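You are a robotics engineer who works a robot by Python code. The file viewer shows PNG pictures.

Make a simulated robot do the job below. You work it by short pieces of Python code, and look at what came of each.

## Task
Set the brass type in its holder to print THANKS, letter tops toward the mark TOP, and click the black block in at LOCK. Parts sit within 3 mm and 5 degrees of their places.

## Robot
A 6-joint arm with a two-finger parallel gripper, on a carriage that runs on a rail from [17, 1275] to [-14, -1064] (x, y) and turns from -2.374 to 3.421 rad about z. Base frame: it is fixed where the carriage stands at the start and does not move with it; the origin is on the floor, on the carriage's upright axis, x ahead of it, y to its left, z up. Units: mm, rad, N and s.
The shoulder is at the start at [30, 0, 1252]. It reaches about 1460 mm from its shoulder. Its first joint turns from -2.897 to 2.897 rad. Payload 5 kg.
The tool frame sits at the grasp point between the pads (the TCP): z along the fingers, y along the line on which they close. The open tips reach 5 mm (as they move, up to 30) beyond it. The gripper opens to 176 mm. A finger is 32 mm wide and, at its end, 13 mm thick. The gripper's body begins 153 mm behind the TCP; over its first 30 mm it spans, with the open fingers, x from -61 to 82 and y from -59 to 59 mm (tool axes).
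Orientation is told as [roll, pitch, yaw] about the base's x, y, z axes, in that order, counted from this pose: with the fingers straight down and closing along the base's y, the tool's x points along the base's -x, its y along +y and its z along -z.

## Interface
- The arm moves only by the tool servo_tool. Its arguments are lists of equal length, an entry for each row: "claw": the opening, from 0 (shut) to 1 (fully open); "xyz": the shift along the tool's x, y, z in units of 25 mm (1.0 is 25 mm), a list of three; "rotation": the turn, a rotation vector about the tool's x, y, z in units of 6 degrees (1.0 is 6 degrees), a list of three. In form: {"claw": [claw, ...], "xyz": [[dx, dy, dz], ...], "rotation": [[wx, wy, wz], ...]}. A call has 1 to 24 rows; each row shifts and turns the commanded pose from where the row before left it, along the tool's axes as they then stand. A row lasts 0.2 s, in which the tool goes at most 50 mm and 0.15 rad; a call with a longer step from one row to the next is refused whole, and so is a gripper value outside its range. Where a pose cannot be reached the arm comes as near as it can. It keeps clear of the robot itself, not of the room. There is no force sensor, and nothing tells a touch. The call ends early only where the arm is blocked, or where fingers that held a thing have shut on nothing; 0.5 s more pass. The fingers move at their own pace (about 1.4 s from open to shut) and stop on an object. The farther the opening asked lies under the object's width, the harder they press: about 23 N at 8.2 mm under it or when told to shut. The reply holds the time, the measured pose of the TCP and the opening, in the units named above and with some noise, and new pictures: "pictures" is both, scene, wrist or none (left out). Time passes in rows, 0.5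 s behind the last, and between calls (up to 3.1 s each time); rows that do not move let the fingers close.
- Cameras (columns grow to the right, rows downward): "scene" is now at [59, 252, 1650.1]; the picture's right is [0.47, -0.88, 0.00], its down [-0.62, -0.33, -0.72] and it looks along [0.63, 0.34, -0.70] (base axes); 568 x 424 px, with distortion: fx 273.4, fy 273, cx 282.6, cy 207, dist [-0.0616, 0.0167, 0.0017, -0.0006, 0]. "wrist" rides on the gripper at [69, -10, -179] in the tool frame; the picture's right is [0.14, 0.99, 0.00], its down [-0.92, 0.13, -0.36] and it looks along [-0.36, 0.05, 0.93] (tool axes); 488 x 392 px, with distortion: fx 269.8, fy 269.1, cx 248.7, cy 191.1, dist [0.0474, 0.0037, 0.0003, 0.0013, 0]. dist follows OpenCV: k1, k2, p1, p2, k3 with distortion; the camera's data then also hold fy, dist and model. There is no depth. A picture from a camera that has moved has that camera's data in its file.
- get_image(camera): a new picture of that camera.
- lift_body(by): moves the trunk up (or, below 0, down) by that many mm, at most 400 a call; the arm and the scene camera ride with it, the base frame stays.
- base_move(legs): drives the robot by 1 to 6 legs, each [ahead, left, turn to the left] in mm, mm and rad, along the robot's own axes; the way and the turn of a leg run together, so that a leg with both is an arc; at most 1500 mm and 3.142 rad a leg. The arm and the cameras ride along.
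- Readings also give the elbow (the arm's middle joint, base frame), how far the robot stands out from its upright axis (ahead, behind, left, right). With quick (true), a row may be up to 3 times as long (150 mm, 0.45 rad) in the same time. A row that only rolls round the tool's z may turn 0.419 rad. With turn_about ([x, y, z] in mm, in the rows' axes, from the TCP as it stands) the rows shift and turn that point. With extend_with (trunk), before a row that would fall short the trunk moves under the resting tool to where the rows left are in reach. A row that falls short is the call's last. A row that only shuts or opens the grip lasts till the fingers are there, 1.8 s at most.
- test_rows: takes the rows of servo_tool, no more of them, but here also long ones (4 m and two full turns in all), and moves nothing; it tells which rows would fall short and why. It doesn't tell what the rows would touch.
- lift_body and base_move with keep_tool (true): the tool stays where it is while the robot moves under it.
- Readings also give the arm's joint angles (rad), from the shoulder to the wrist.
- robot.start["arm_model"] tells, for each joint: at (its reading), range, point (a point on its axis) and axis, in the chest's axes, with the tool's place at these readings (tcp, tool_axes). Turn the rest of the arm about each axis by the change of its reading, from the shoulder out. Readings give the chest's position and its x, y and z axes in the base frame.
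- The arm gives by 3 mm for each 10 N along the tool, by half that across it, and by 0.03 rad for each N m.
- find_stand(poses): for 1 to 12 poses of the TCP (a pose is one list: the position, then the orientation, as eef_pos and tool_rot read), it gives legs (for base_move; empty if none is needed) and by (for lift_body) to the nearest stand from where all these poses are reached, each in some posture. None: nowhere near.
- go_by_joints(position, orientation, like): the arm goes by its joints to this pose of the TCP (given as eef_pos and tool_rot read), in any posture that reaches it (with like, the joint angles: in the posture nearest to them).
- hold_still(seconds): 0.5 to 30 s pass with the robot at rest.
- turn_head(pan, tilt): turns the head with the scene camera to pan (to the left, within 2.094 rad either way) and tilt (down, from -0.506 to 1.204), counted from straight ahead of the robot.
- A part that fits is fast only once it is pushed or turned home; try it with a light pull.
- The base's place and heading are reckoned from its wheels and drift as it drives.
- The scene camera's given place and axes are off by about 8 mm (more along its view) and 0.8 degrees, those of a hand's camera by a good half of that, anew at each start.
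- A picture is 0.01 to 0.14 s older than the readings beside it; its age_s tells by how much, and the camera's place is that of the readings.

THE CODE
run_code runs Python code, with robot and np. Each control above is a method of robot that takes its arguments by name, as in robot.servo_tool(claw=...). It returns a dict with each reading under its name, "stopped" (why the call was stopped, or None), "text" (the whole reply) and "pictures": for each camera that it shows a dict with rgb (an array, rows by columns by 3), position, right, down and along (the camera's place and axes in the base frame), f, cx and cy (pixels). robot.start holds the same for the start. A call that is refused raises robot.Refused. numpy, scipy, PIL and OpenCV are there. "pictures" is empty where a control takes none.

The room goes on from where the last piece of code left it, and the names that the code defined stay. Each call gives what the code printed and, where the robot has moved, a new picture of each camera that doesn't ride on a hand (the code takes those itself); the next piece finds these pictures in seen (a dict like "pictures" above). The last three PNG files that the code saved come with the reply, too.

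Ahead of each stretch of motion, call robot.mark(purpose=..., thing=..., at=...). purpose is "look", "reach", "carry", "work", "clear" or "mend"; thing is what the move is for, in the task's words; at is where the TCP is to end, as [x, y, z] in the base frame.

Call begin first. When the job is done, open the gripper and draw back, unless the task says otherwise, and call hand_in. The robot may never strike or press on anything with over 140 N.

Request:
begin()

```text
The code runs in /workdir/runs/start0.
time_s: 0.0
eef_pos: [678.0, -97.2, 1233.3]
tool_rot: [0.001, 0.0, -0.001]
width: 176.0
joint angles: [0.15, 0.363, 0.0, 1.932, 0.0, 0.846, -0.15]
elbow: [298.3, -40.5, 1843.4]
trunk travel left (down, up): [-219.0, 131.0]
robot x, y, heading: [0.6, 0.2, 0.001]
stands out: [739.0, 247.0, 1507.0, 1296.0]
chest position: [0.5, 0.7, 1252.3]
chest axes: [[1.0, 0.0, 0.0], [0.0, 1.0, 0.0], [0.0, 0.0, 1.0]]
head pan, tilt: [0.489, 0.77]
at 0 s; pictures: scene
```

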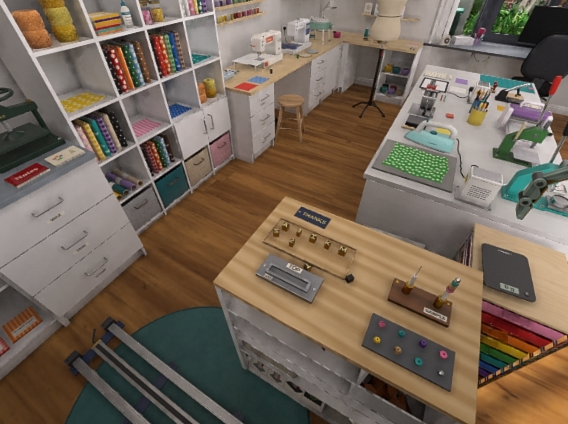

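```python
from PIL import Image
import cv2, json
s=robot.start
for k,v in s.items():
    if k!='pictures': print(k,v)
for k,v in s['pictures'].items():
    print(k,{a:b for a,b in v.items() if a!='rgb'})
sc=robot.get_image(camera='scene'); print(sc.keys())
w=robot.get_image(camera='wrist')
print(w['text'])
p=sc['pictures']['scene']
Image.fromarray(p['rgb']).crop((230,185,390,325)).resize((1280,1120),Image.BICUBIC).save('a.png')
Image.fromarray(w['pictures']['wrist']['rgb']).resize((976,784),Image.BICUBIC).save('b.png')
```

```text
stopped None
text time_s: 0.0
eef_pos: [678.0, -97.2, 1233.3]
tool_rot: [0.001, 0.0, -0.001]
width: 176.0
joint angles: [0.15, 0.363, 0.0, 1.932, 0.0, 0.846, -0.15]
elbow: [298.3, -40.5, 1843.4]
trunk travel left (down, up): [-219.0, 131.0]
robot x, y, heading: [0.6, 0.2, 0.001]
stands out: [739.0, 247.0, 1507.0, 1296.0]
chest position: [0.5, 0.7, 1252.3]
chest axes: [[1.0, 0.0, 0.0], [0.0, 1.0, 0.0], [0.0, 0.0, 1.0]]
head pan, tilt: [0.489, 0.77]
time_s 0.0
eef_pos [678.0, -97.2, 1233.3]
tool_rot [0.001, 0.0, -0.001]
width 176.0
joint angles [0.15, 0.363, 0.0, 1.932, 0.0, 0.846, -0.15]
elbow [298.3, -40.5, 1843.4]
trunk travel left (down, up) [-219.0, 131.0]
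robot x, y, heading [0.6, 0.2, 0.001]
stands out [739.0, 247.0, 1507.0, 1296.0]
chest position [0.5, 0.7, 1252.3]
chest axes [[1.0, 0.0, 0.0], [0.0, 1.0, 0.0], [0.0, 0.0, 1.0]]
head pan, tilt [0.489, 0.77]
arm_model {'at': [0.1494, 0.3625, 0.0, 1.93208, 0.0, 0.84701, -0.1494], 'range': [[-2.86234, 2.86234], [-1.46608, 2.05949], [0.0, 0.0], [0.03491, 2.56563], [-2.86234, 2.86234], [-2.00713, 2.00713], [-3.00197, 3.00197]], 'point': [[30.0, 0.0, -178.0], [30.0, 0.0, 0.0], [98.3, -10.3, 182.2], [299.4, -40.6, 591.4], [440.4, -61.8, 525.5], [677.4, -97.5, 313.7], [677.4, -97.5, 243.7]], 'axis': [[0.0, 0.0, -1.0], [0.1489, 0.9889, 0.0], [0.0, 0.0, 0.0], [0.1489, 0.9889, 0.0], [0.741, -0.1116, -0.6622], [0.1489, 0.9889, 0.0], [0.0001, -0.0001, -1.0]], 'slides': [False, False, False, False, False, False, False], 'tcp': [677.4, -97.5, -19.3], 'tool_axes': [[-1.0, 0.0, -0.0001], [0.0, 1.0, -0.0001], [0.0001, -0.0001, -1.0]]}
scene {'position': array([  59. ,  252. , 1650.1]), 'right': array([ 0.469 , -0.8832,  0.    ]), 'down': array([-0.6151, -0.3266, -0.7176]), 'along': array([ 0.6338,  0.3366, -0.6964]), 'f': 273.4, 'cx': 282.6, 'cy': 207.0, 'fy': 273.0, 'dist': array([-0.0616,  0.0167,  0.0017, -0.0006,  0.    ]), 'model': 'radial', 'age_s': 0.042}
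wrist {'position': array([ 608.8, -105.9, 1411.5]), 'right': array([-0.1376,  0.9905, -0.0013]), 'down': array([0.9231, 0.1287, 0.3626]), 'along': array([ 0.3593,  0.0487, -0.932 ]), 'f': 269.8, 'cx': 248.7, 'cy': 191.1, 'fy': 269.1, 'dist': array([0.0474, 0.0037, 0.0003, 0.0013, 0.    ]), 'model': 'radial', 'age_s': 0.019}
dict_keys(['stopped', 'text', 'taken', 'pictures'])
taken
at 0 s; pictures: a.png, b.png
```

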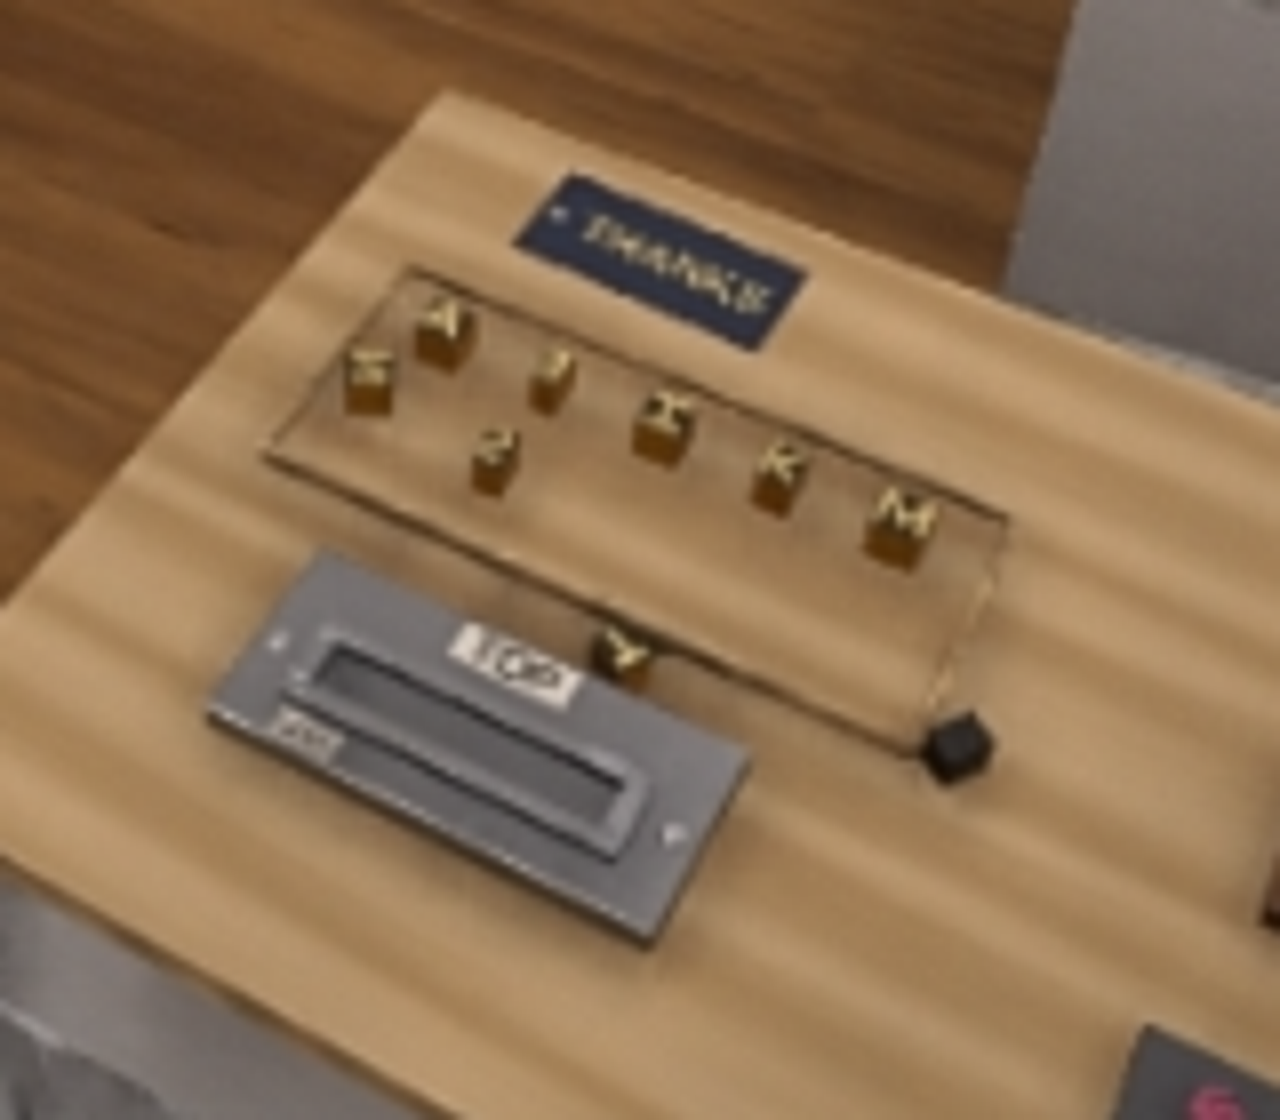

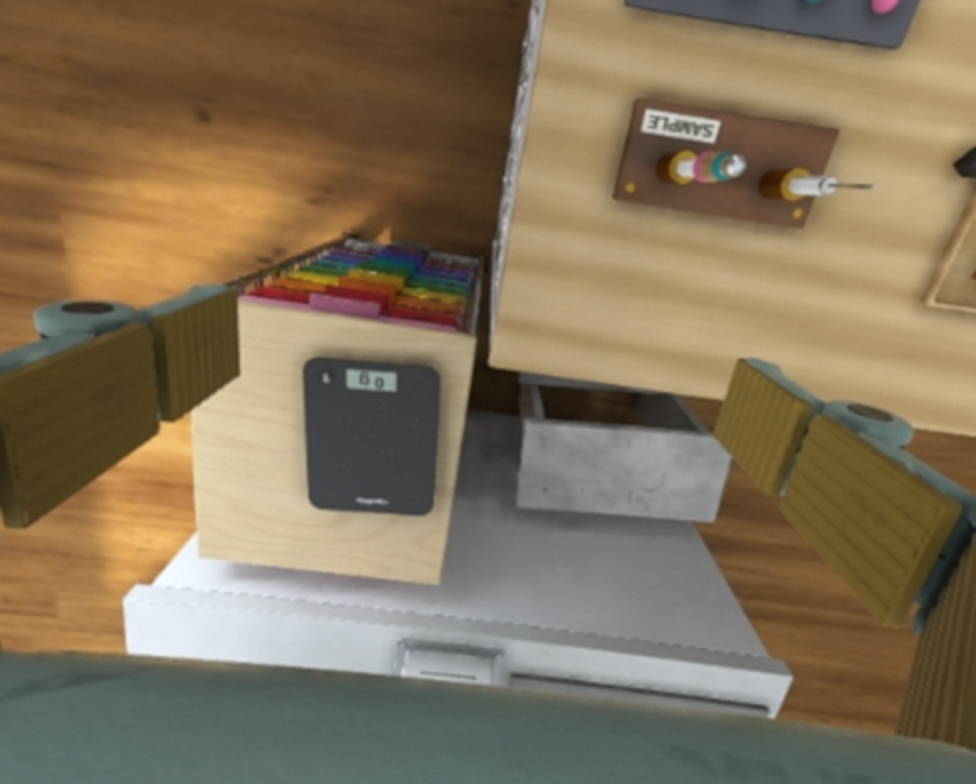

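```python
from scipy.spatial.transform import Rotation as Rot
def grab(cam,n=6):
    ps=[robot.get_image(camera=cam)['pictures'][cam] for _ in range(n)]
    p=dict(ps[-1]); p['rgb']=np.mean([q['rgb'].astype(float) for q in ps],0)
    for k in ['position','right','down','along']:
        p[k]=np.mean([q[k] for q in ps],0)
    return p
def Kof(p): return np.array([[p['f'],0,p['cx']],[0,p['fy'],p['cy']],[0,0,1.]])
def Rof(p):
    M=np.array([p['right'],p['down'],p['along']]).T
    u,_,vt=np.linalg.svd(M); return u@vt
def ray(p,uv):
    n=cv2.undistortPoints(np.array([[uv]],float),Kof(p),np.array(p['dist'],float))[0,0]
    d=Rof(p)@np.array([n[0],n[1],1]); return d/np.linalg.norm(d)
def onz(p,uv,z):
    d=ray(p,uv); o=np.array(p['position']); return o+d*(z-o[2])/d[2]
def proj(p,X):
    X=np.atleast_2d(np.array(X,float)); c=(X-p['position'])@Rof(p)
    return cv2.projectPoints(c,np.zeros(3),np.zeros(3),Kof(p),np.array(p['dist'],float))[0][:,0]
def tri(obs):
    A=np.zeros((3,3));b=np.zeros(3)
    for p,uv in obs:
        d=ray(p,uv);M=np.eye(3)-np.outer(d,d);A+=M;b+=M@p['position']
    X=np.linalg.solve(A,b)
    return X,[np.round(proj(p,X)[0]-uv,1) for p,uv in obs]
from PIL import ImageDraw
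def crop(p,box,s,name,grid=10,gam=1.0):
    x0,y0,x1,y1=box
    a=np.clip(p['rgb'],0,255).astype(np.float32)
    a=255*(a/255)**gam
    im=Image.fromarray(a.astype(np.uint8)).crop(box).resize(((x1-x0)*s,(y1-y0)*s),Image.LANCZOS)
    d=ImageDraw.Draw(im)
    if grid:
        for x in range((x0//grid+1)*grid,x1,grid):
            X=(x-x0+.5)*s; d.line([X,0,X,8],fill=(255,0,0)); d.text((X+2,8),str(x),fill=(255,0,0))
        for y in range((y0//grid+1)*grid,y1,grid):
            Y=(y-y0+.5)*s; d.line([0,Y,8,Y],fill=(255,0,0)); d.text((10,Y-5),str(y),fill=(255,0,0))
    im.save(name); return im
S0=grab('scene',12); W0=grab('wrist',6)
crop(S0,(340,240,500,340),8,'a.png')
crop(W0,(230,0,488,200),5,'b.png')
crop(S0,(255,200,365,310),11,'c.png',gam=0.8)
```

```text
at 0 s; pictures: a.png, b.png, c.png
```

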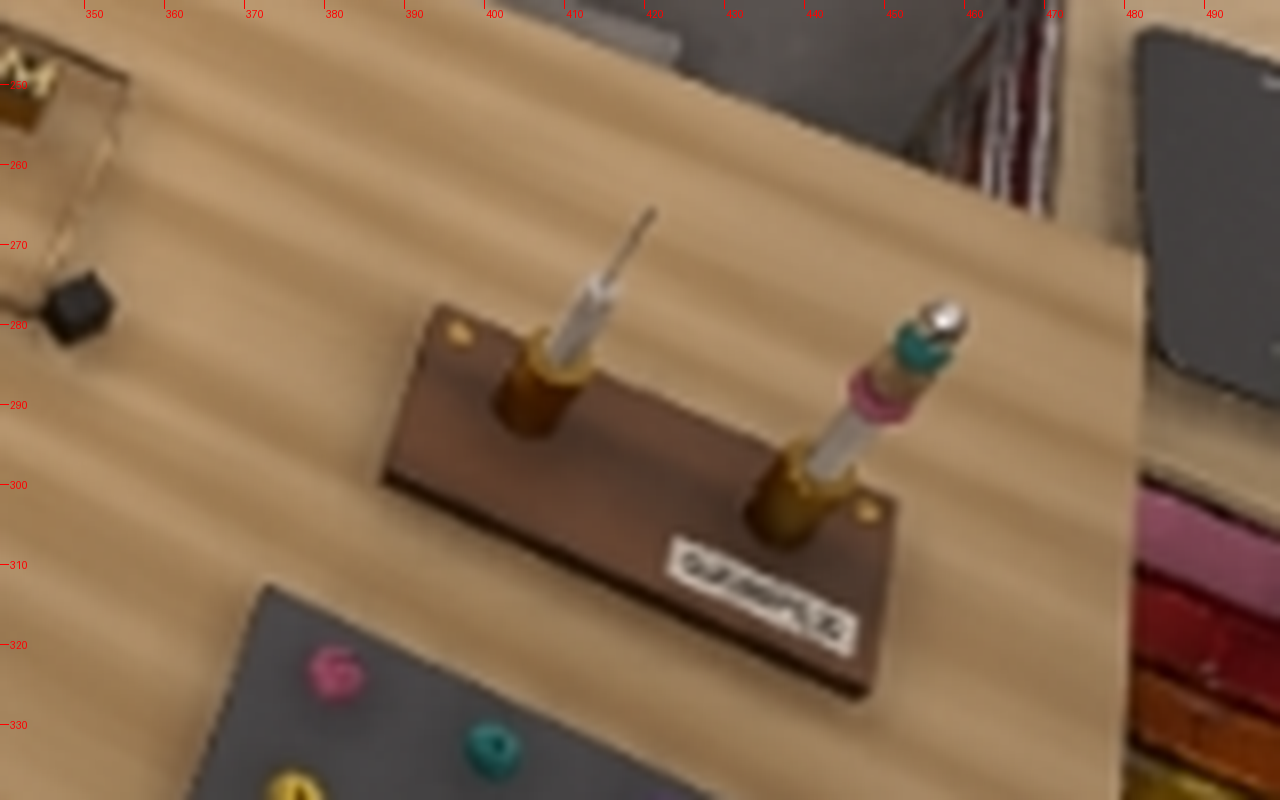

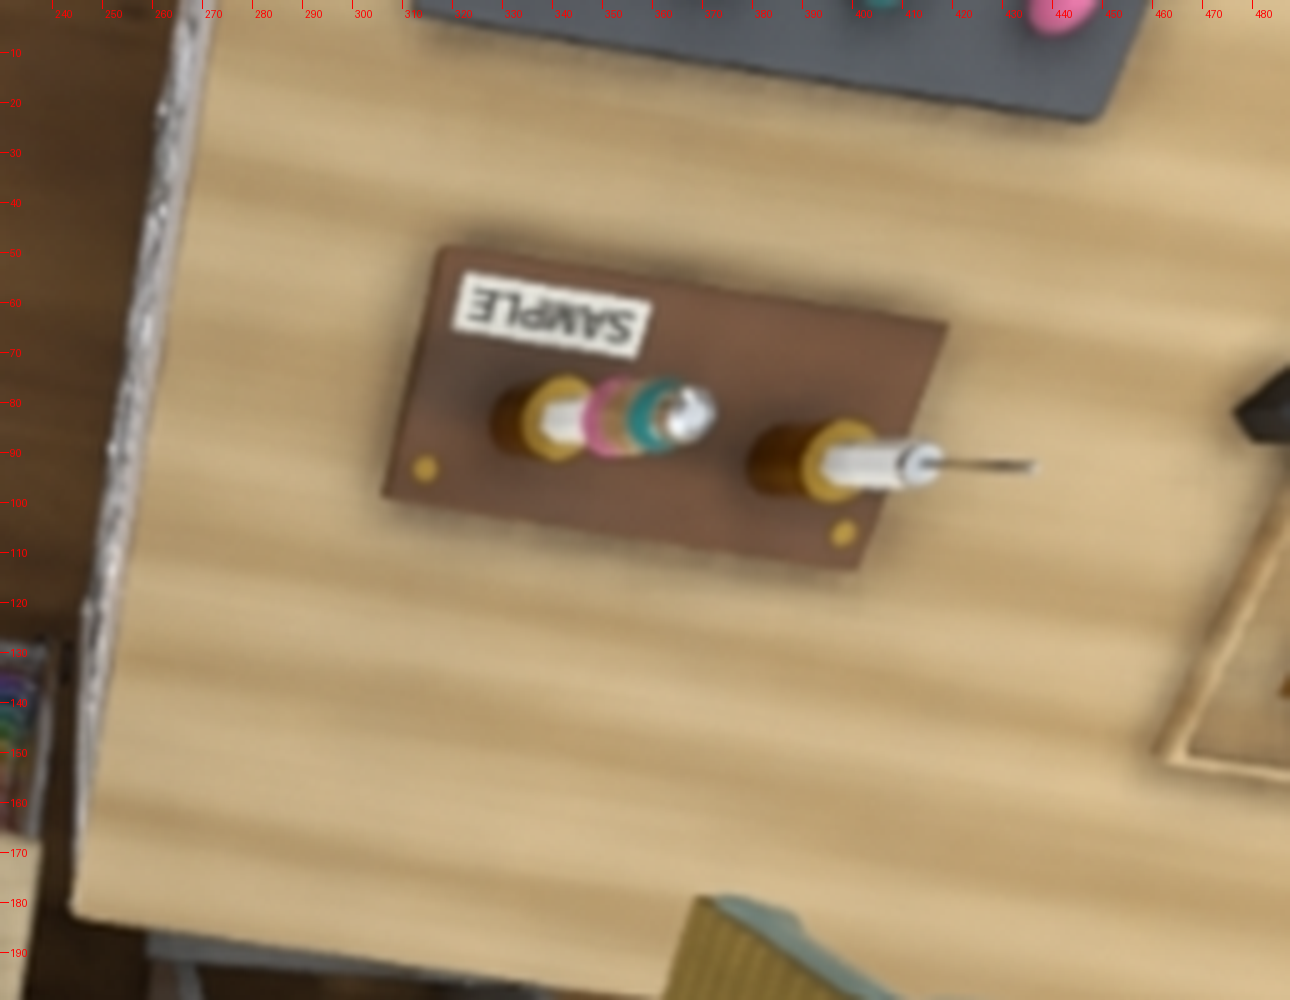

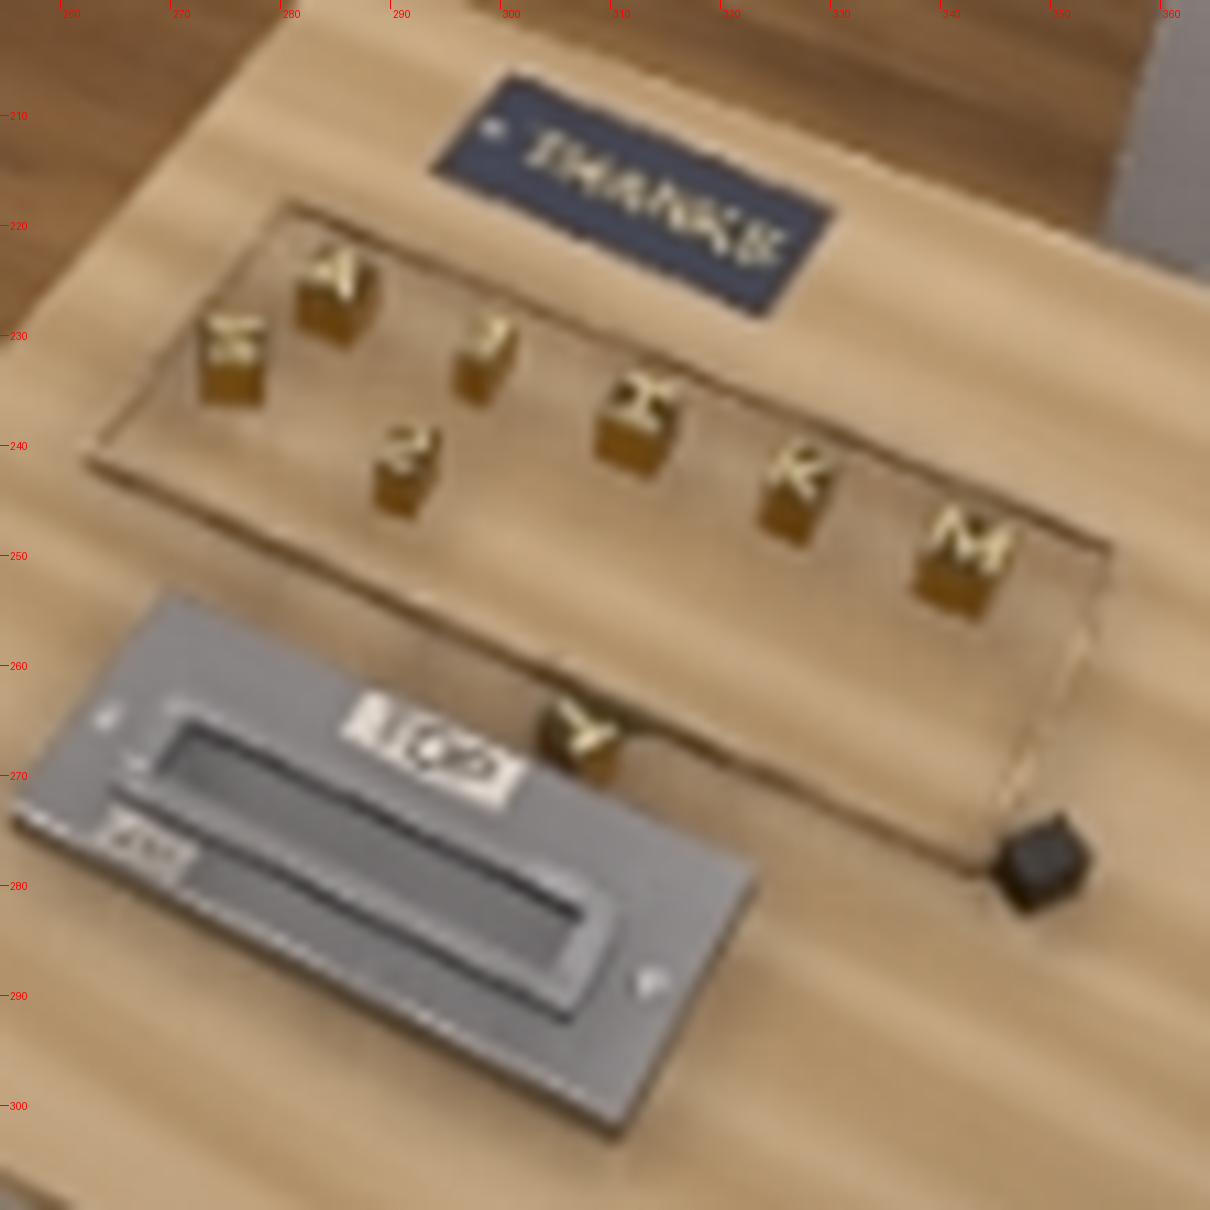

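```python
def c2(box,s): return lambda x,y:(box[0]+x/s-.5,box[1]+y/s-.5)
a=c2((340,240),8); b=c2((230,0),5); c=c2((255,200),11)
prs={'tcorner':(a(1145,255),b(70,914)),'dotL':(a(459,332),b(843,534)),'dotR':(a(868,511),b(425,468)),'tray':(a(130,75),b(1168,762)),'mat':(a(268,585),b(1097,121)),'tip':(a(655,208),b(1033,467)),'lab':(a(679,536),b(636,358))}
for k,(u,v) in prs.items(): print(k,*tri([(S0,u),(W0,v)]))
```

```text
tcorner [783.35420091 -96.51611911 903.77291186] [array([-1.2, -1.5]), array([-1.9, -2.1])]
dotL [606.46710897 149.4220348  917.33425391] [array([-0.5, -1.1]), array([-1.3, -1.5])]
dotR [602.27708381   1.98302119 916.55117197] [array([-1.3, -1.7]), array([-2.1, -2.4])]
tray [670.84428109 297.26179769 909.28144804] [array([-0.1, -0.3]), array([-0.4, -0.5])]
mat [480.19606893 187.62143617 906.14716909] [array([-0.6, -1.2]), array([-1.5, -1.7])]
tip [ 585.9209217   119.53951473 1049.06441811] [array([-0.6, -1.3]), array([-2. , -2.3])]
lab [560.67035043  62.658816   916.68605333] [array([-1.1, -1.7]), array([-2.1, -2.4])]
at 0 s; pictures: none, as the robot has not moved
```

```python
for k,(uv,z) in {'A':(c(338,272),928),'J':(c(492,335),928),'H':(c(645,398),928),'K':(c(803,468),928),'M':(c(970,540),928),'N':(c(233,338),928),'S':(c(409,446),928),'T':(c(582,728),925),'blk':(c(1048,850),925),
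 'slotFL':(c(185,718),925),'slotFR':(c(585,908),925),'slotNR':(c(555,975),925),'slotNL':(c(150,780),925),
 'plFL':(c(170,585),915),'plFR':(c(760,868),915),'plNR':(c(620,1125),915),'plNL':(c(10,805),915),
 'trayFL':(c(285,200),909),'trayFR':(c(1112,545),909),'trayNL':(c(85,452),909),}.items(): print(k,onz(S0,uv,z).round(0))
```

```text
A [643. 551. 928.]
J [642. 496. 928.]
H [640. 442. 928.]
K [638. 389. 928.]
M [635. 334. 928.]
N [602. 568. 928.]
S [589. 499. 928.]
T [522. 410. 925.]
blk [546. 280. 925.]
slotFL [473. 512. 925.]
slotFR [470. 386. 925.]
slotNR [448. 385. 925.]
slotNL [450. 510. 925.]
plFL [517. 543. 915.]
plFR [510. 350. 915.]
plNR [422. 353. 915.]
plNL [430. 544. 915.]
trayFL [679. 590. 909.]
trayFR [669. 297. 909.]
trayNL [553. 594. 909.]
at 0 s; pictures: none, as the robot has not moved
```

```python
def ortho(p,z,xr,yr,s,name=None,gam=0.85,grid=10,interp=cv2.INTER_CUBIC):
    # top view: up=+x, right=-y
    H=int((xr[1]-xr[0])*s);W=int((yr[1]-yr[0])*s)
    xs=xr[1]-(np.arange(H)+.5)/s; ys=yr[1]-(np.arange(W)+.5)/s
    X,Y=np.meshgrid(xs,ys,indexing='ij')
    P=np.stack([X,Y,np.full_like(X,z)],-1).reshape(-1,3)
    uv=projf(p,P).reshape(H,W,2).astype(np.float32)
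    a=cv2.remap(p['rgb'].astype(np.float32),uv[...,0],uv[...,1],interp)
    a=255*(np.clip(a,0,255)/255)**gam
    im=Image.fromarray(a.astype(np.uint8)); d=ImageDraw.Draw(im)
    if grid:
        for x in range(int(xr[0]//grid+1)*grid,int(xr[1]),grid):
            Yp=(xr[1]-x)*s; d.line([0,Yp,8,Yp],fill=(255,0,0)); d.text((10,Yp-5),str(x),fill=(255,0,0))
        for y in range(int(yr[0]//grid+1)*grid,int(yr[1]),grid):
            Xp=(yr[1]-y)*s; d.line([Xp,0,Xp,8],fill=(255,0,0)); d.text((Xp+2,8),str(y),fill=(255,0,0))
    if name: im.save(name)
    return im
def projf(p,P):
    c=(np.atleast_2d(P)-p['position'])@Rof(p)
    x=c[:,0]/c[:,2];y=c[:,1]/c[:,2];k1,k2,p1,p2,k3=p['dist'];r2=x*x+y*y
    g=1+k1*r2+k2*r2*r2+k3*r2**3
    xd=x*g+2*p1*x*y+p2*(r2+2*x*x); yd=y*g+p1*(r2+2*y*y)+2*p2*x*y
    return np.stack([p['f']*xd+p['cx'],p['fy']*yd+p['cy']],-1)
ortho(S0,926,(400,700),(250,610),3.5,'a.png',grid=20)
R0=np.diag([-1.,1,-1])
def Rt(yaw,pitch=0,roll=0): return Rot.from_euler('xyz',[roll,pitch,yaw]).as_matrix()@R0
def pose(r): return np.array(r['eef_pos'],float), Rot.from_euler('xyz',r['tool_rot']).as_matrix()@R0
ps=[robot.get_image(camera='wrist')['pictures']['wrist'] for _ in range(10)]
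print(np.array([q['position'] for q in ps]).std(0),np.array([q['along'] for q in ps]).std(0), np.array([q['rgb'] for q in ps]).std(0).mean())
print(W0['position'],W0['right'],W0['down'],W0['along'])
```

```text
[1.13686838e-13 0.00000000e+00 0.00000000e+00] [5.55111512e-17 6.93889390e-18 1.11022302e-16] 4.443713674480527
[ 608.8 -105.9 1411.5] [-0.1376  0.9905 -0.0013] [0.9231 0.1287 0.3626] [ 0.3593  0.0487 -0.932 ]
at 0 s; pictures: a.png
```

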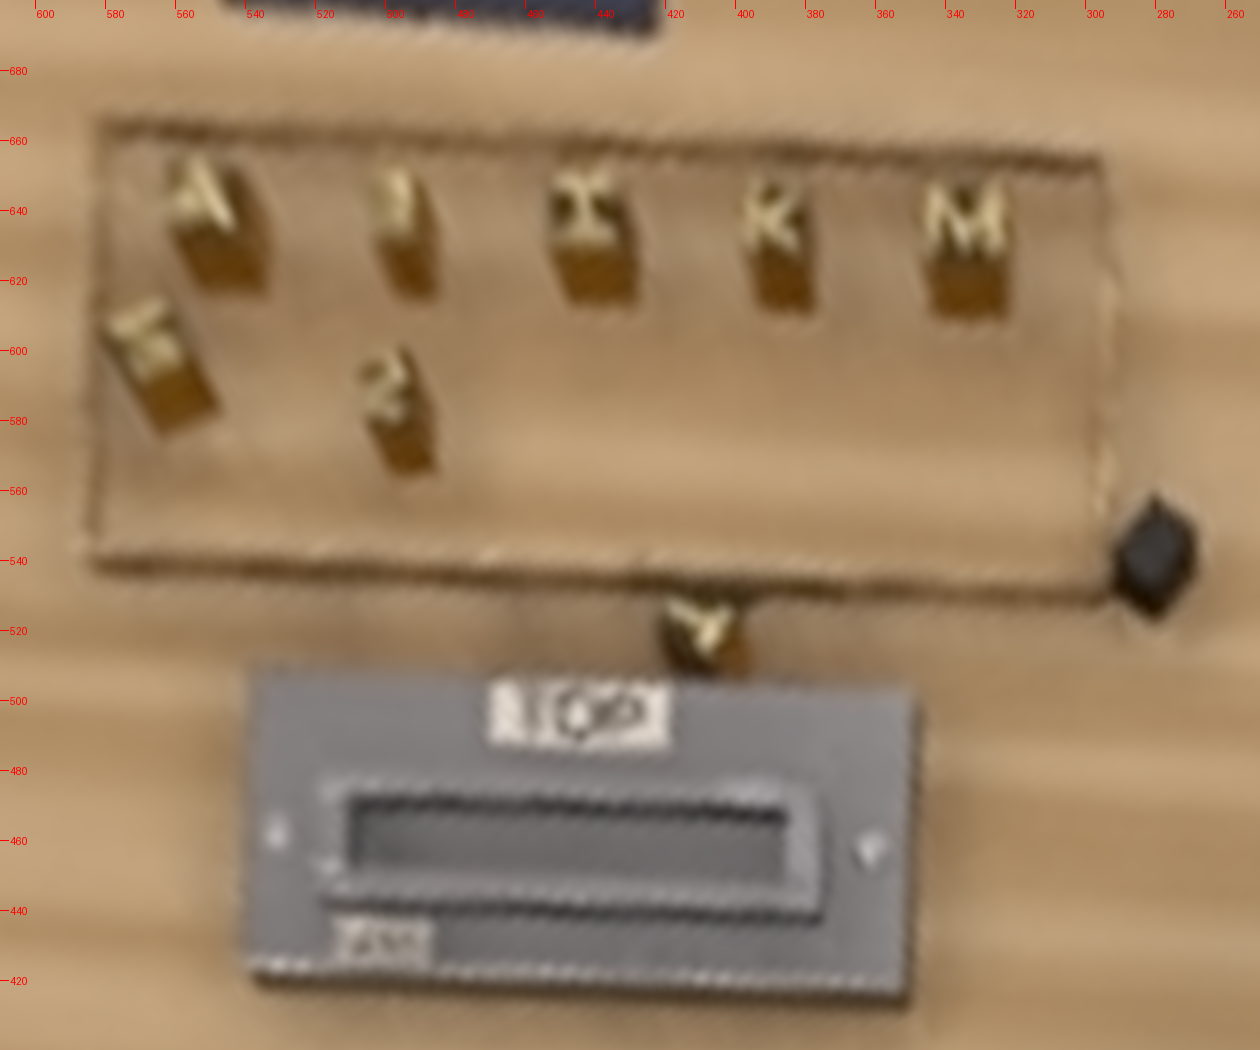

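```python
cmd={'p':np.array([677.9,-97.0,1233.2]),'R':Rt(0),'claw':1.0}
log=[]
def rows_from(poses,claws):
    p,R=cmd['p'].copy(),cmd['R'].copy(); xyz=[];rot=[]
    for q,Q in poses:
        xyz.append((R.T@(q-p)/25).tolist()); rot.append((Rot.from_matrix(R.T@Q).as_rotvec()/np.radians(6)).tolist()); p,R=q,Q
    return dict(claw=[float(x) for x in claws],xyz=xyz,rotation=rot)
def run(poses,claws):
    r=None
    for i in range(0,len(poses),24):
        P=poses[i:i+24];C=claws[i:i+24]
        r=robot.servo_tool(**rows_from(P,C))
        cmd['p'],cmd['R'],cmd['claw']=np.array(P[-1][0],float),P[-1][1],C[-1]
        log.append((dict(cmd),r))
        if r['stopped']: print('STOPPED',r['text']); break
    p,R=pose(r)
    print('t',r['time_s'],'pos',r['eef_pos'],'rot',r['tool_rot'],'w',r['width'],'err',(p-cmd['p']).round(1),Rot.from_matrix(R@cmd['R'].T).as_rotvec().round(4))
    return r
def ease(t): return t*t*(3-2*t)
def line(p1,R1=None,n=None,claw=None,p0=None,Ra=None,vmax=42):
    p0=cmd['p'] if p0 is None else np.array(p0,float); Ra=cmd['R'] if Ra is None else Ra
    R1=Ra if R1 is None else R1; p1=np.array(p1,float)
    rv=Rot.from_matrix(R1@Ra.T).as_rotvec()
    if n is None: n=int(max(2,np.ceil(1.5*np.linalg.norm(p1-p0)/vmax),np.ceil(1.5*np.linalg.norm(rv)/0.145)))
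    ss=ease(np.arange(1,n+1)/n)
    poses=[(p0+(p1-p0)*s,Rot.from_rotvec(rv*s).as_matrix()@Ra) for s in ss]
    return poses,[cmd['claw'] if claw is None else claw]*n
def go(*a,**k): return run(*line(*a,**k))
P,C=line([522,410,1040],Rt(-0.5),claw=0.25)
print(len(P),robot.test_rows(**rows_from(P,C))['text'])
robot.mark(purpose='reach',thing='brass type T',at=[522,410,945])
r=run(P,C); print(r['text'])
W1=grab('wrist',8); W1['r']=r
crop(W1,(0,0,488,392),3,'a.png',grid=20)
ortho(W1,926,(400,700),(250,610),3.5,'b.png',grid=20)
```

```text
21 every row is in reach
t 4.7 pos [520.4, 409.5, 1038.3] rot [-0.003, -0.002, -0.505] w 43.8 err [-1.6 -0.5 -1.7] [-0.0036 -0.0003 -0.005 ]
time_s: 4.7
eef_pos: [520.4, 409.5, 1038.3]
tool_rot: [-0.003, -0.002, -0.505]
width: 43.8
joint angles: [-0.696, 0.574, 0.0, 2.105, -0.009, 0.466, 1.208]
elbow: [327.4, 250.8, 1771.8]
joints allow a turn about the tool's z of: [1.745, -4.189]
trunk travel left (down, up): [-219.0, 131.0]
robot x, y, heading: [0.6, 0.2, 0.001]
stands out: [593.0, 247.0, 1507.0, 1296.0]
chest position: [0.6, 0.7, 1252.3]
chest axes: [[1.0, 0.0, -0.0001], [0.0, 1.0, 0.0], [0.0001, 0.0, 1.0]]
head pan, tilt: [0.489, 0.77]
at 5 s; pictures: scene, a.png, b.png
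```

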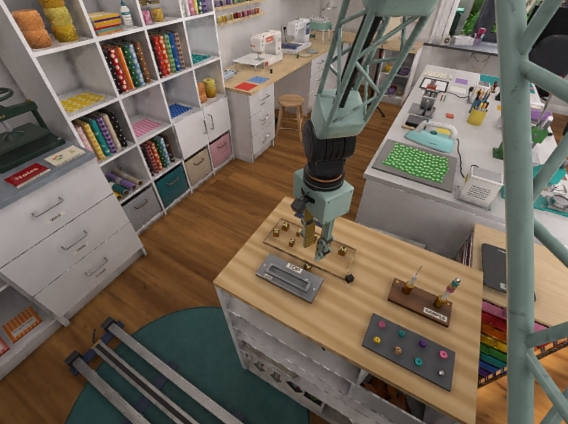

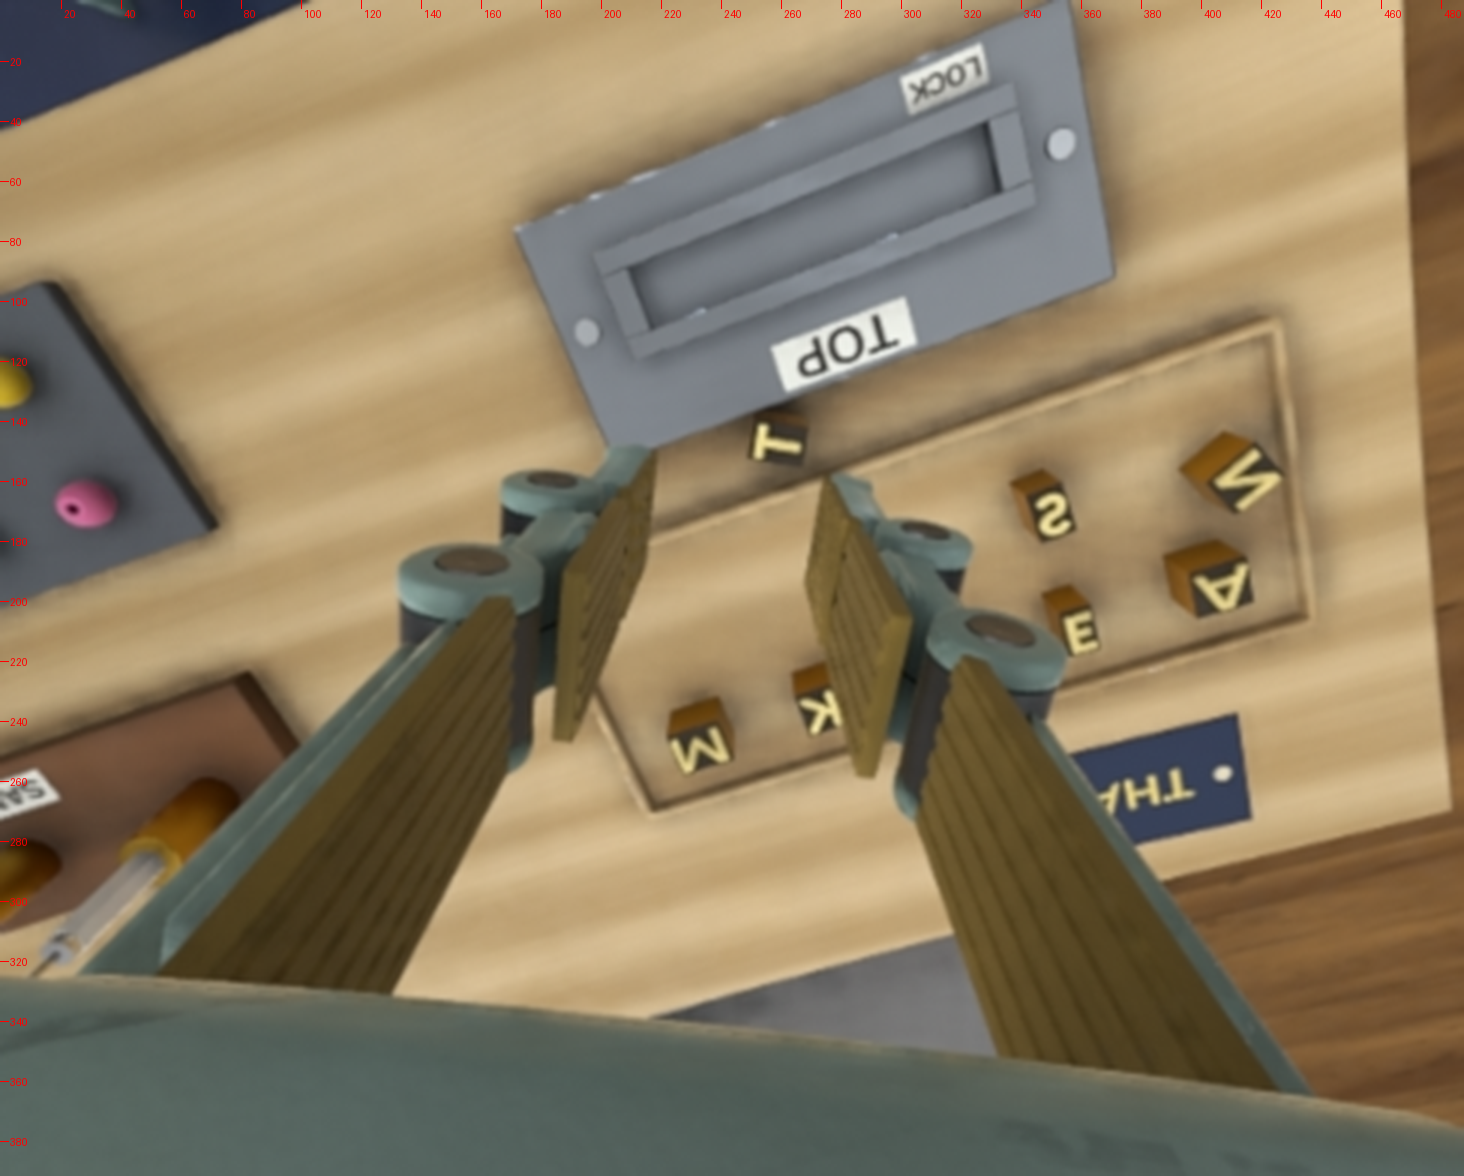

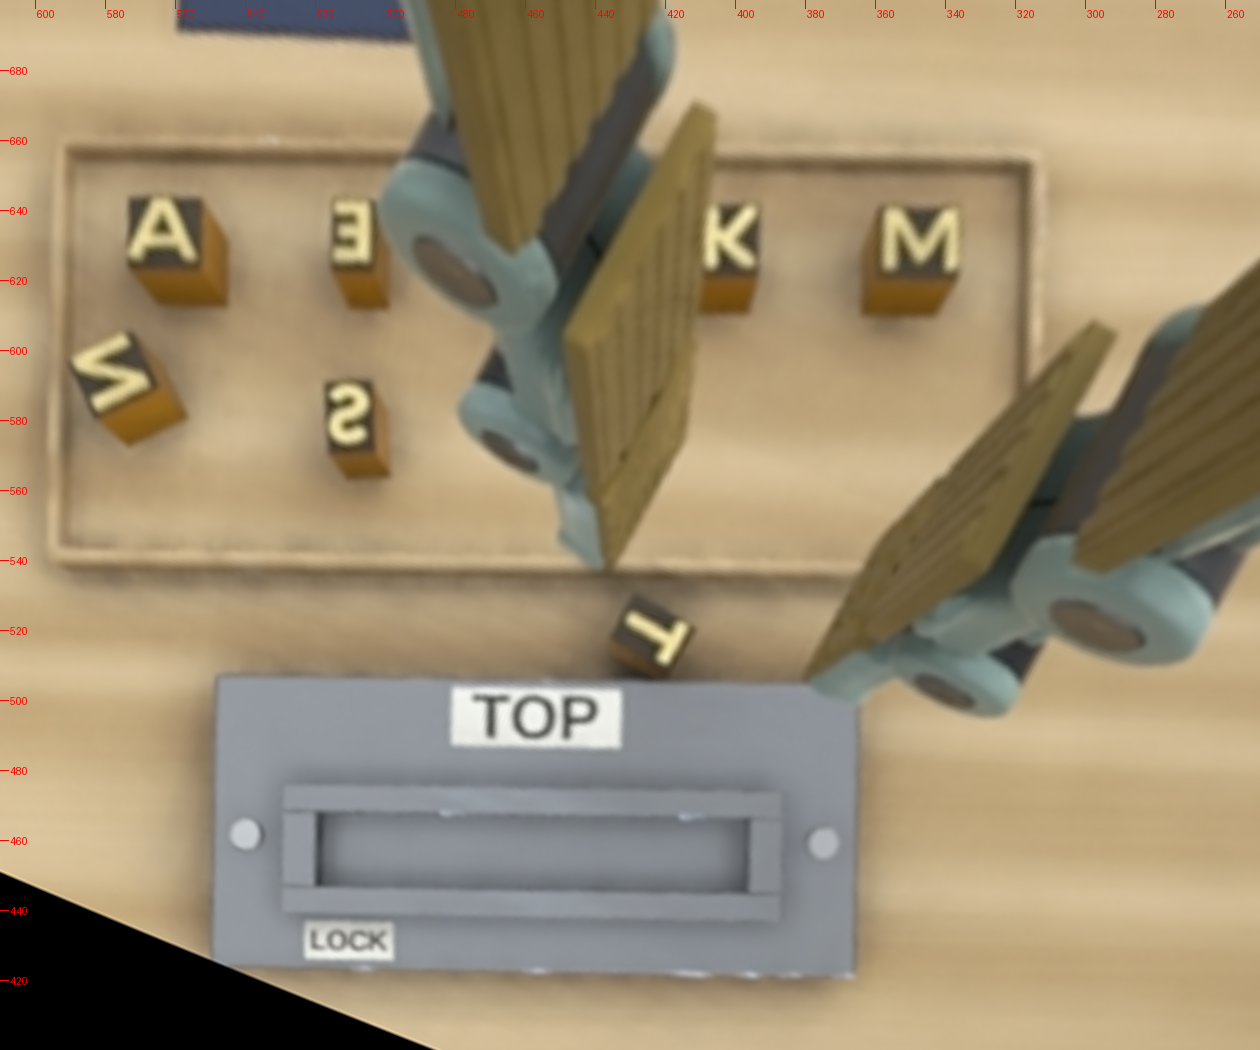

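```python
S1=grab('scene',10)
crop(W1,(160,120,320,270),8,'a.png')
crop(W1,(160,0,380,160),6,'b.png')
crop(S1,(280,190,360,290),12,'c.png',gam=0.7)
```

```text
at 5 s; pictures: a.png, b.png, c.png
```

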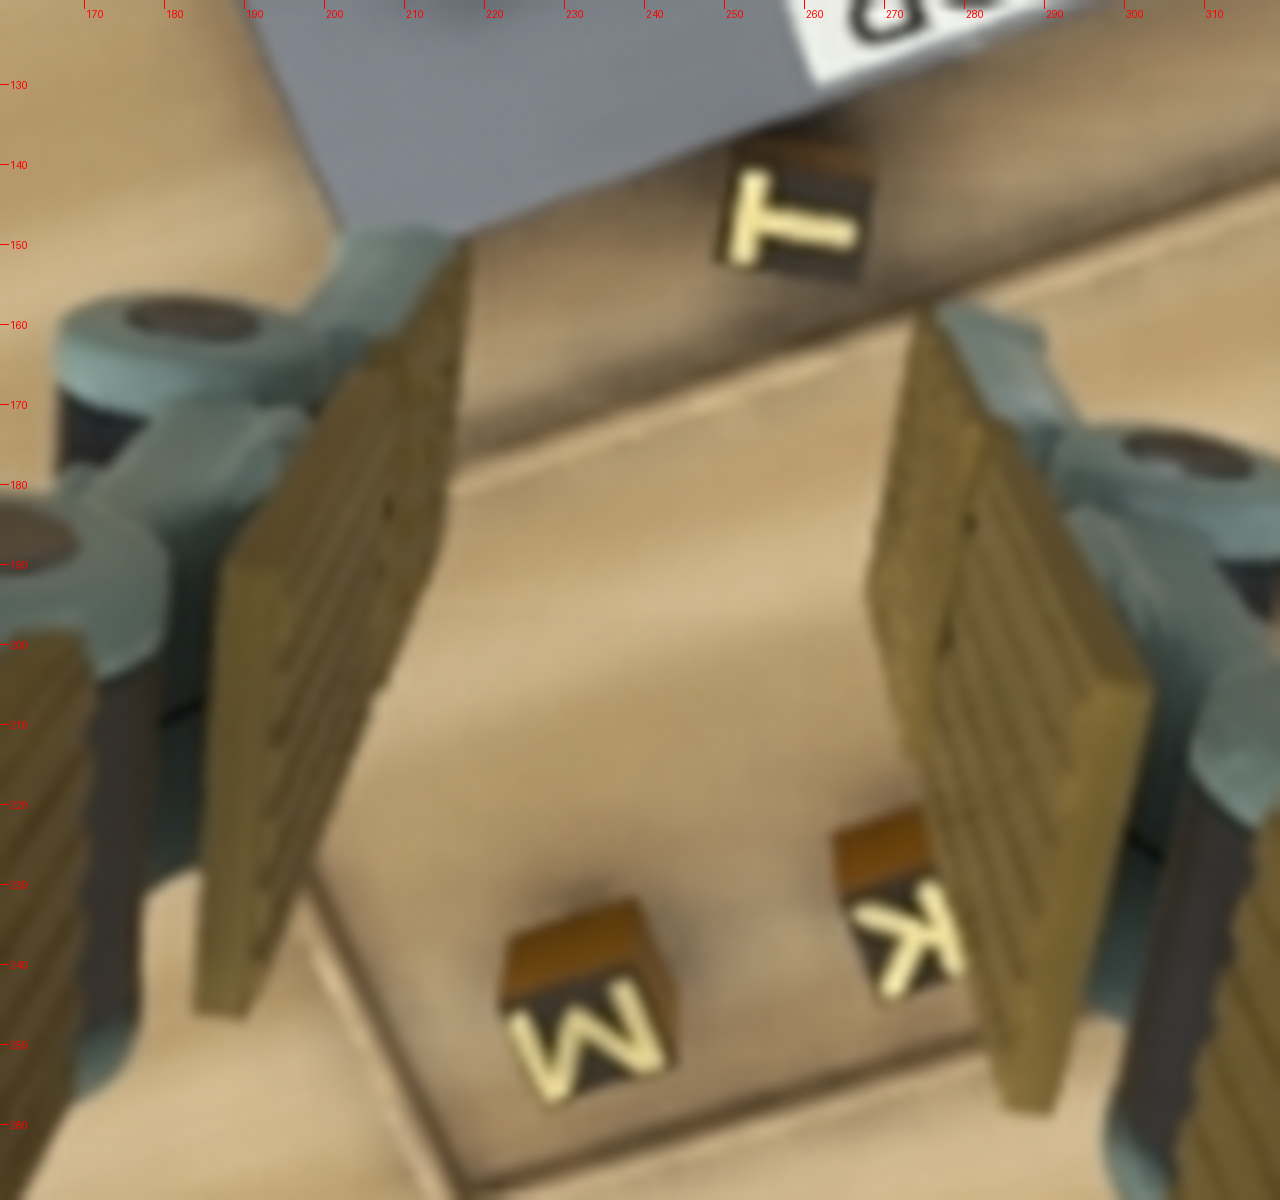

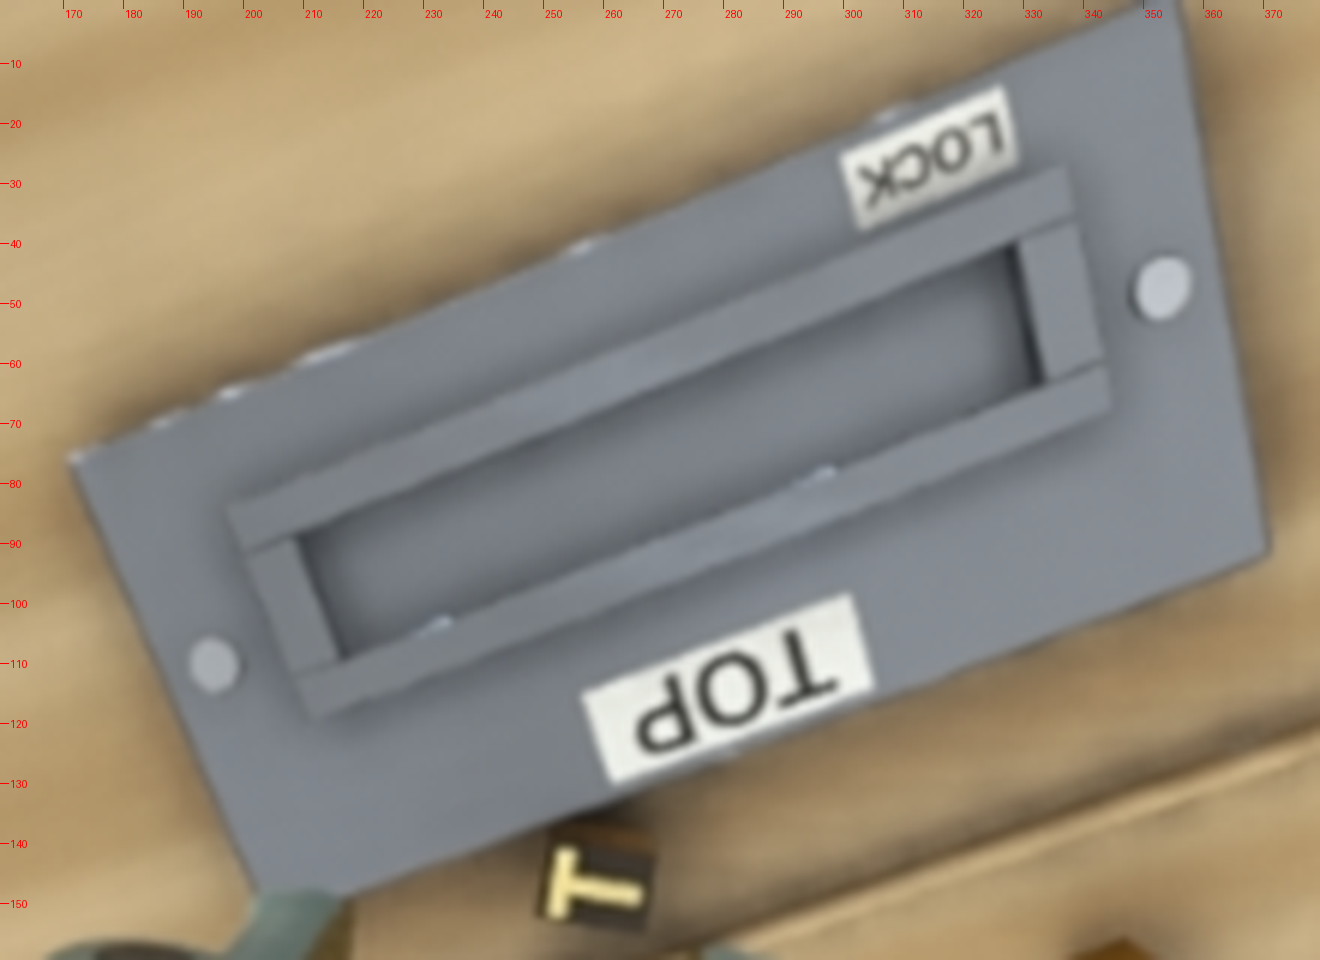

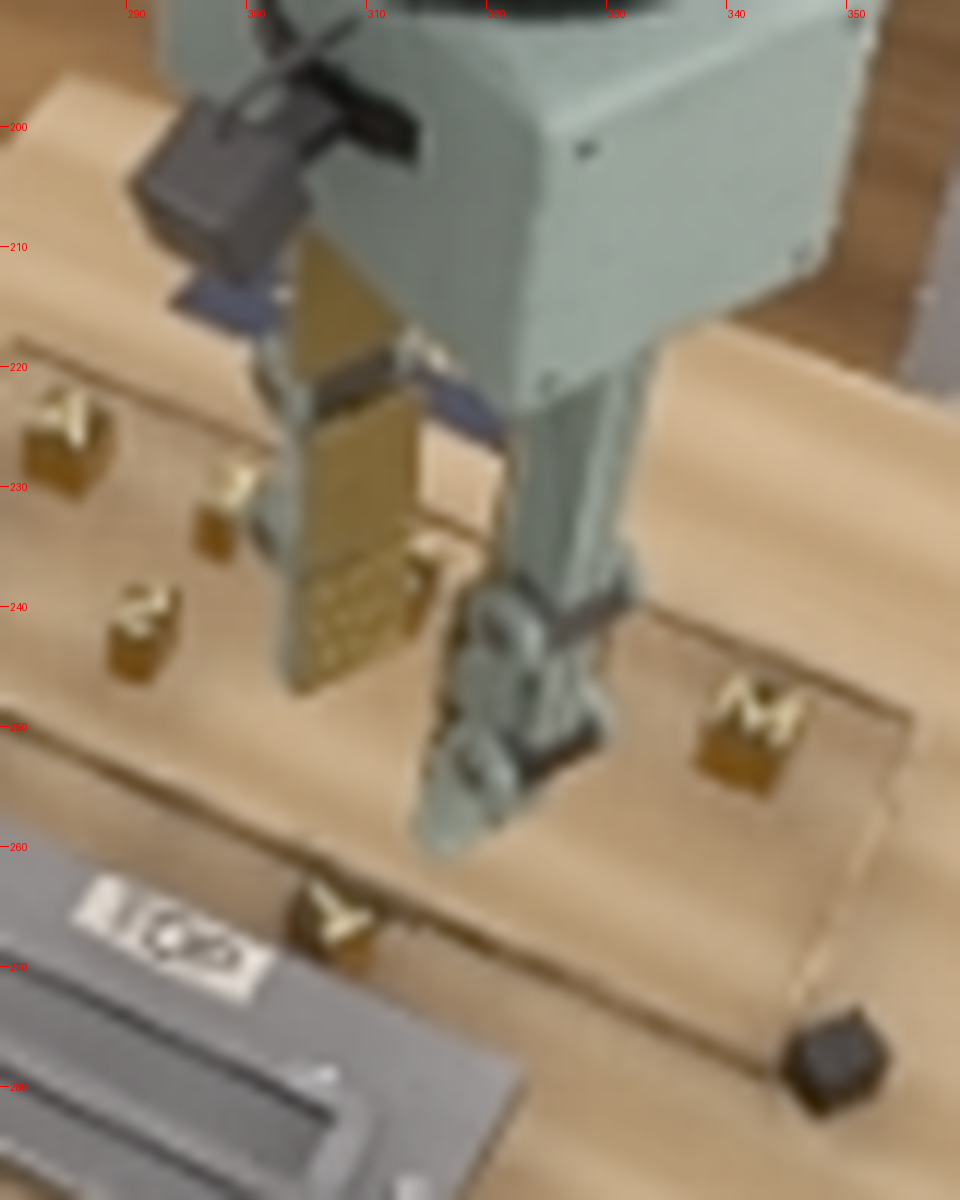

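```python
W0['r']=robot.start
def ext(p):
    t,R=pose(p['r']); return R.T@(p['position']-t), R.T@Rof(p)
for W in (W0,W1): print(ext(W)[0].round(2),ext(W)[1].T.round(4))
tc,Rc=ext(W1)
def mkcam(p,t,R):
    q=dict(p); q['position']=np.array(t,float); q['right'],q['down'],q['along']=R.T; return q
CT=mkcam(W1,tc,Rc)
a=c2((160,120),8)
def ony(p,uv,y):
    d=ray(p,uv); o=np.array(p['position']); return o+d*(y-o[1])/d[1]
for n,(l,r_) in {'tip+':(a(472,237),a(918,308)),'tip-':(a(447,535),a(866,597)),'top+':(a(280,565),a(1088,685)),'top-':(a(247,1018),a(1003,1110))}.items():
    w=onz(CT,r_,0)[1]-onz(CT,l,0)[1]; z=tc[2]-tc[2]*43.8/w
    print(n,onz(CT,l,z).round(1),onz(CT,r_,z).round(1))
crop(W0,(0,120,150,280),7,'a.png');crop(W0,(338,160,488,320),7,'b.png')
crop(W1,(325,130,445,230),11,'c.png')
```

```text
[  69.19   -8.59 -178.21] [[ 0.1386  0.9903  0.0023]
 [-0.9229  0.13   -0.3624]
 [-0.3592  0.0481  0.932 ]]
[  68.51   -7.42 -182.02] [[ 0.1396  0.9902  0.0014]
 [-0.9229  0.1306 -0.3622]
 [-0.3589  0.0493  0.9321]]
tip+ [ 20.4 -24.5  24. ] [19.5 19.3 24. ]
tip- [-11.4 -24.1  26.3] [-12.2  19.7  26.3]
top+ [ 24.6 -24.6 -75.1] [ 23.7  19.2 -75.1]
top- [ -3.  -24.4 -76.2] [ -3.   19.4 -76.2]
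at 5 s; pictures: a.png, b.png, c.png
```

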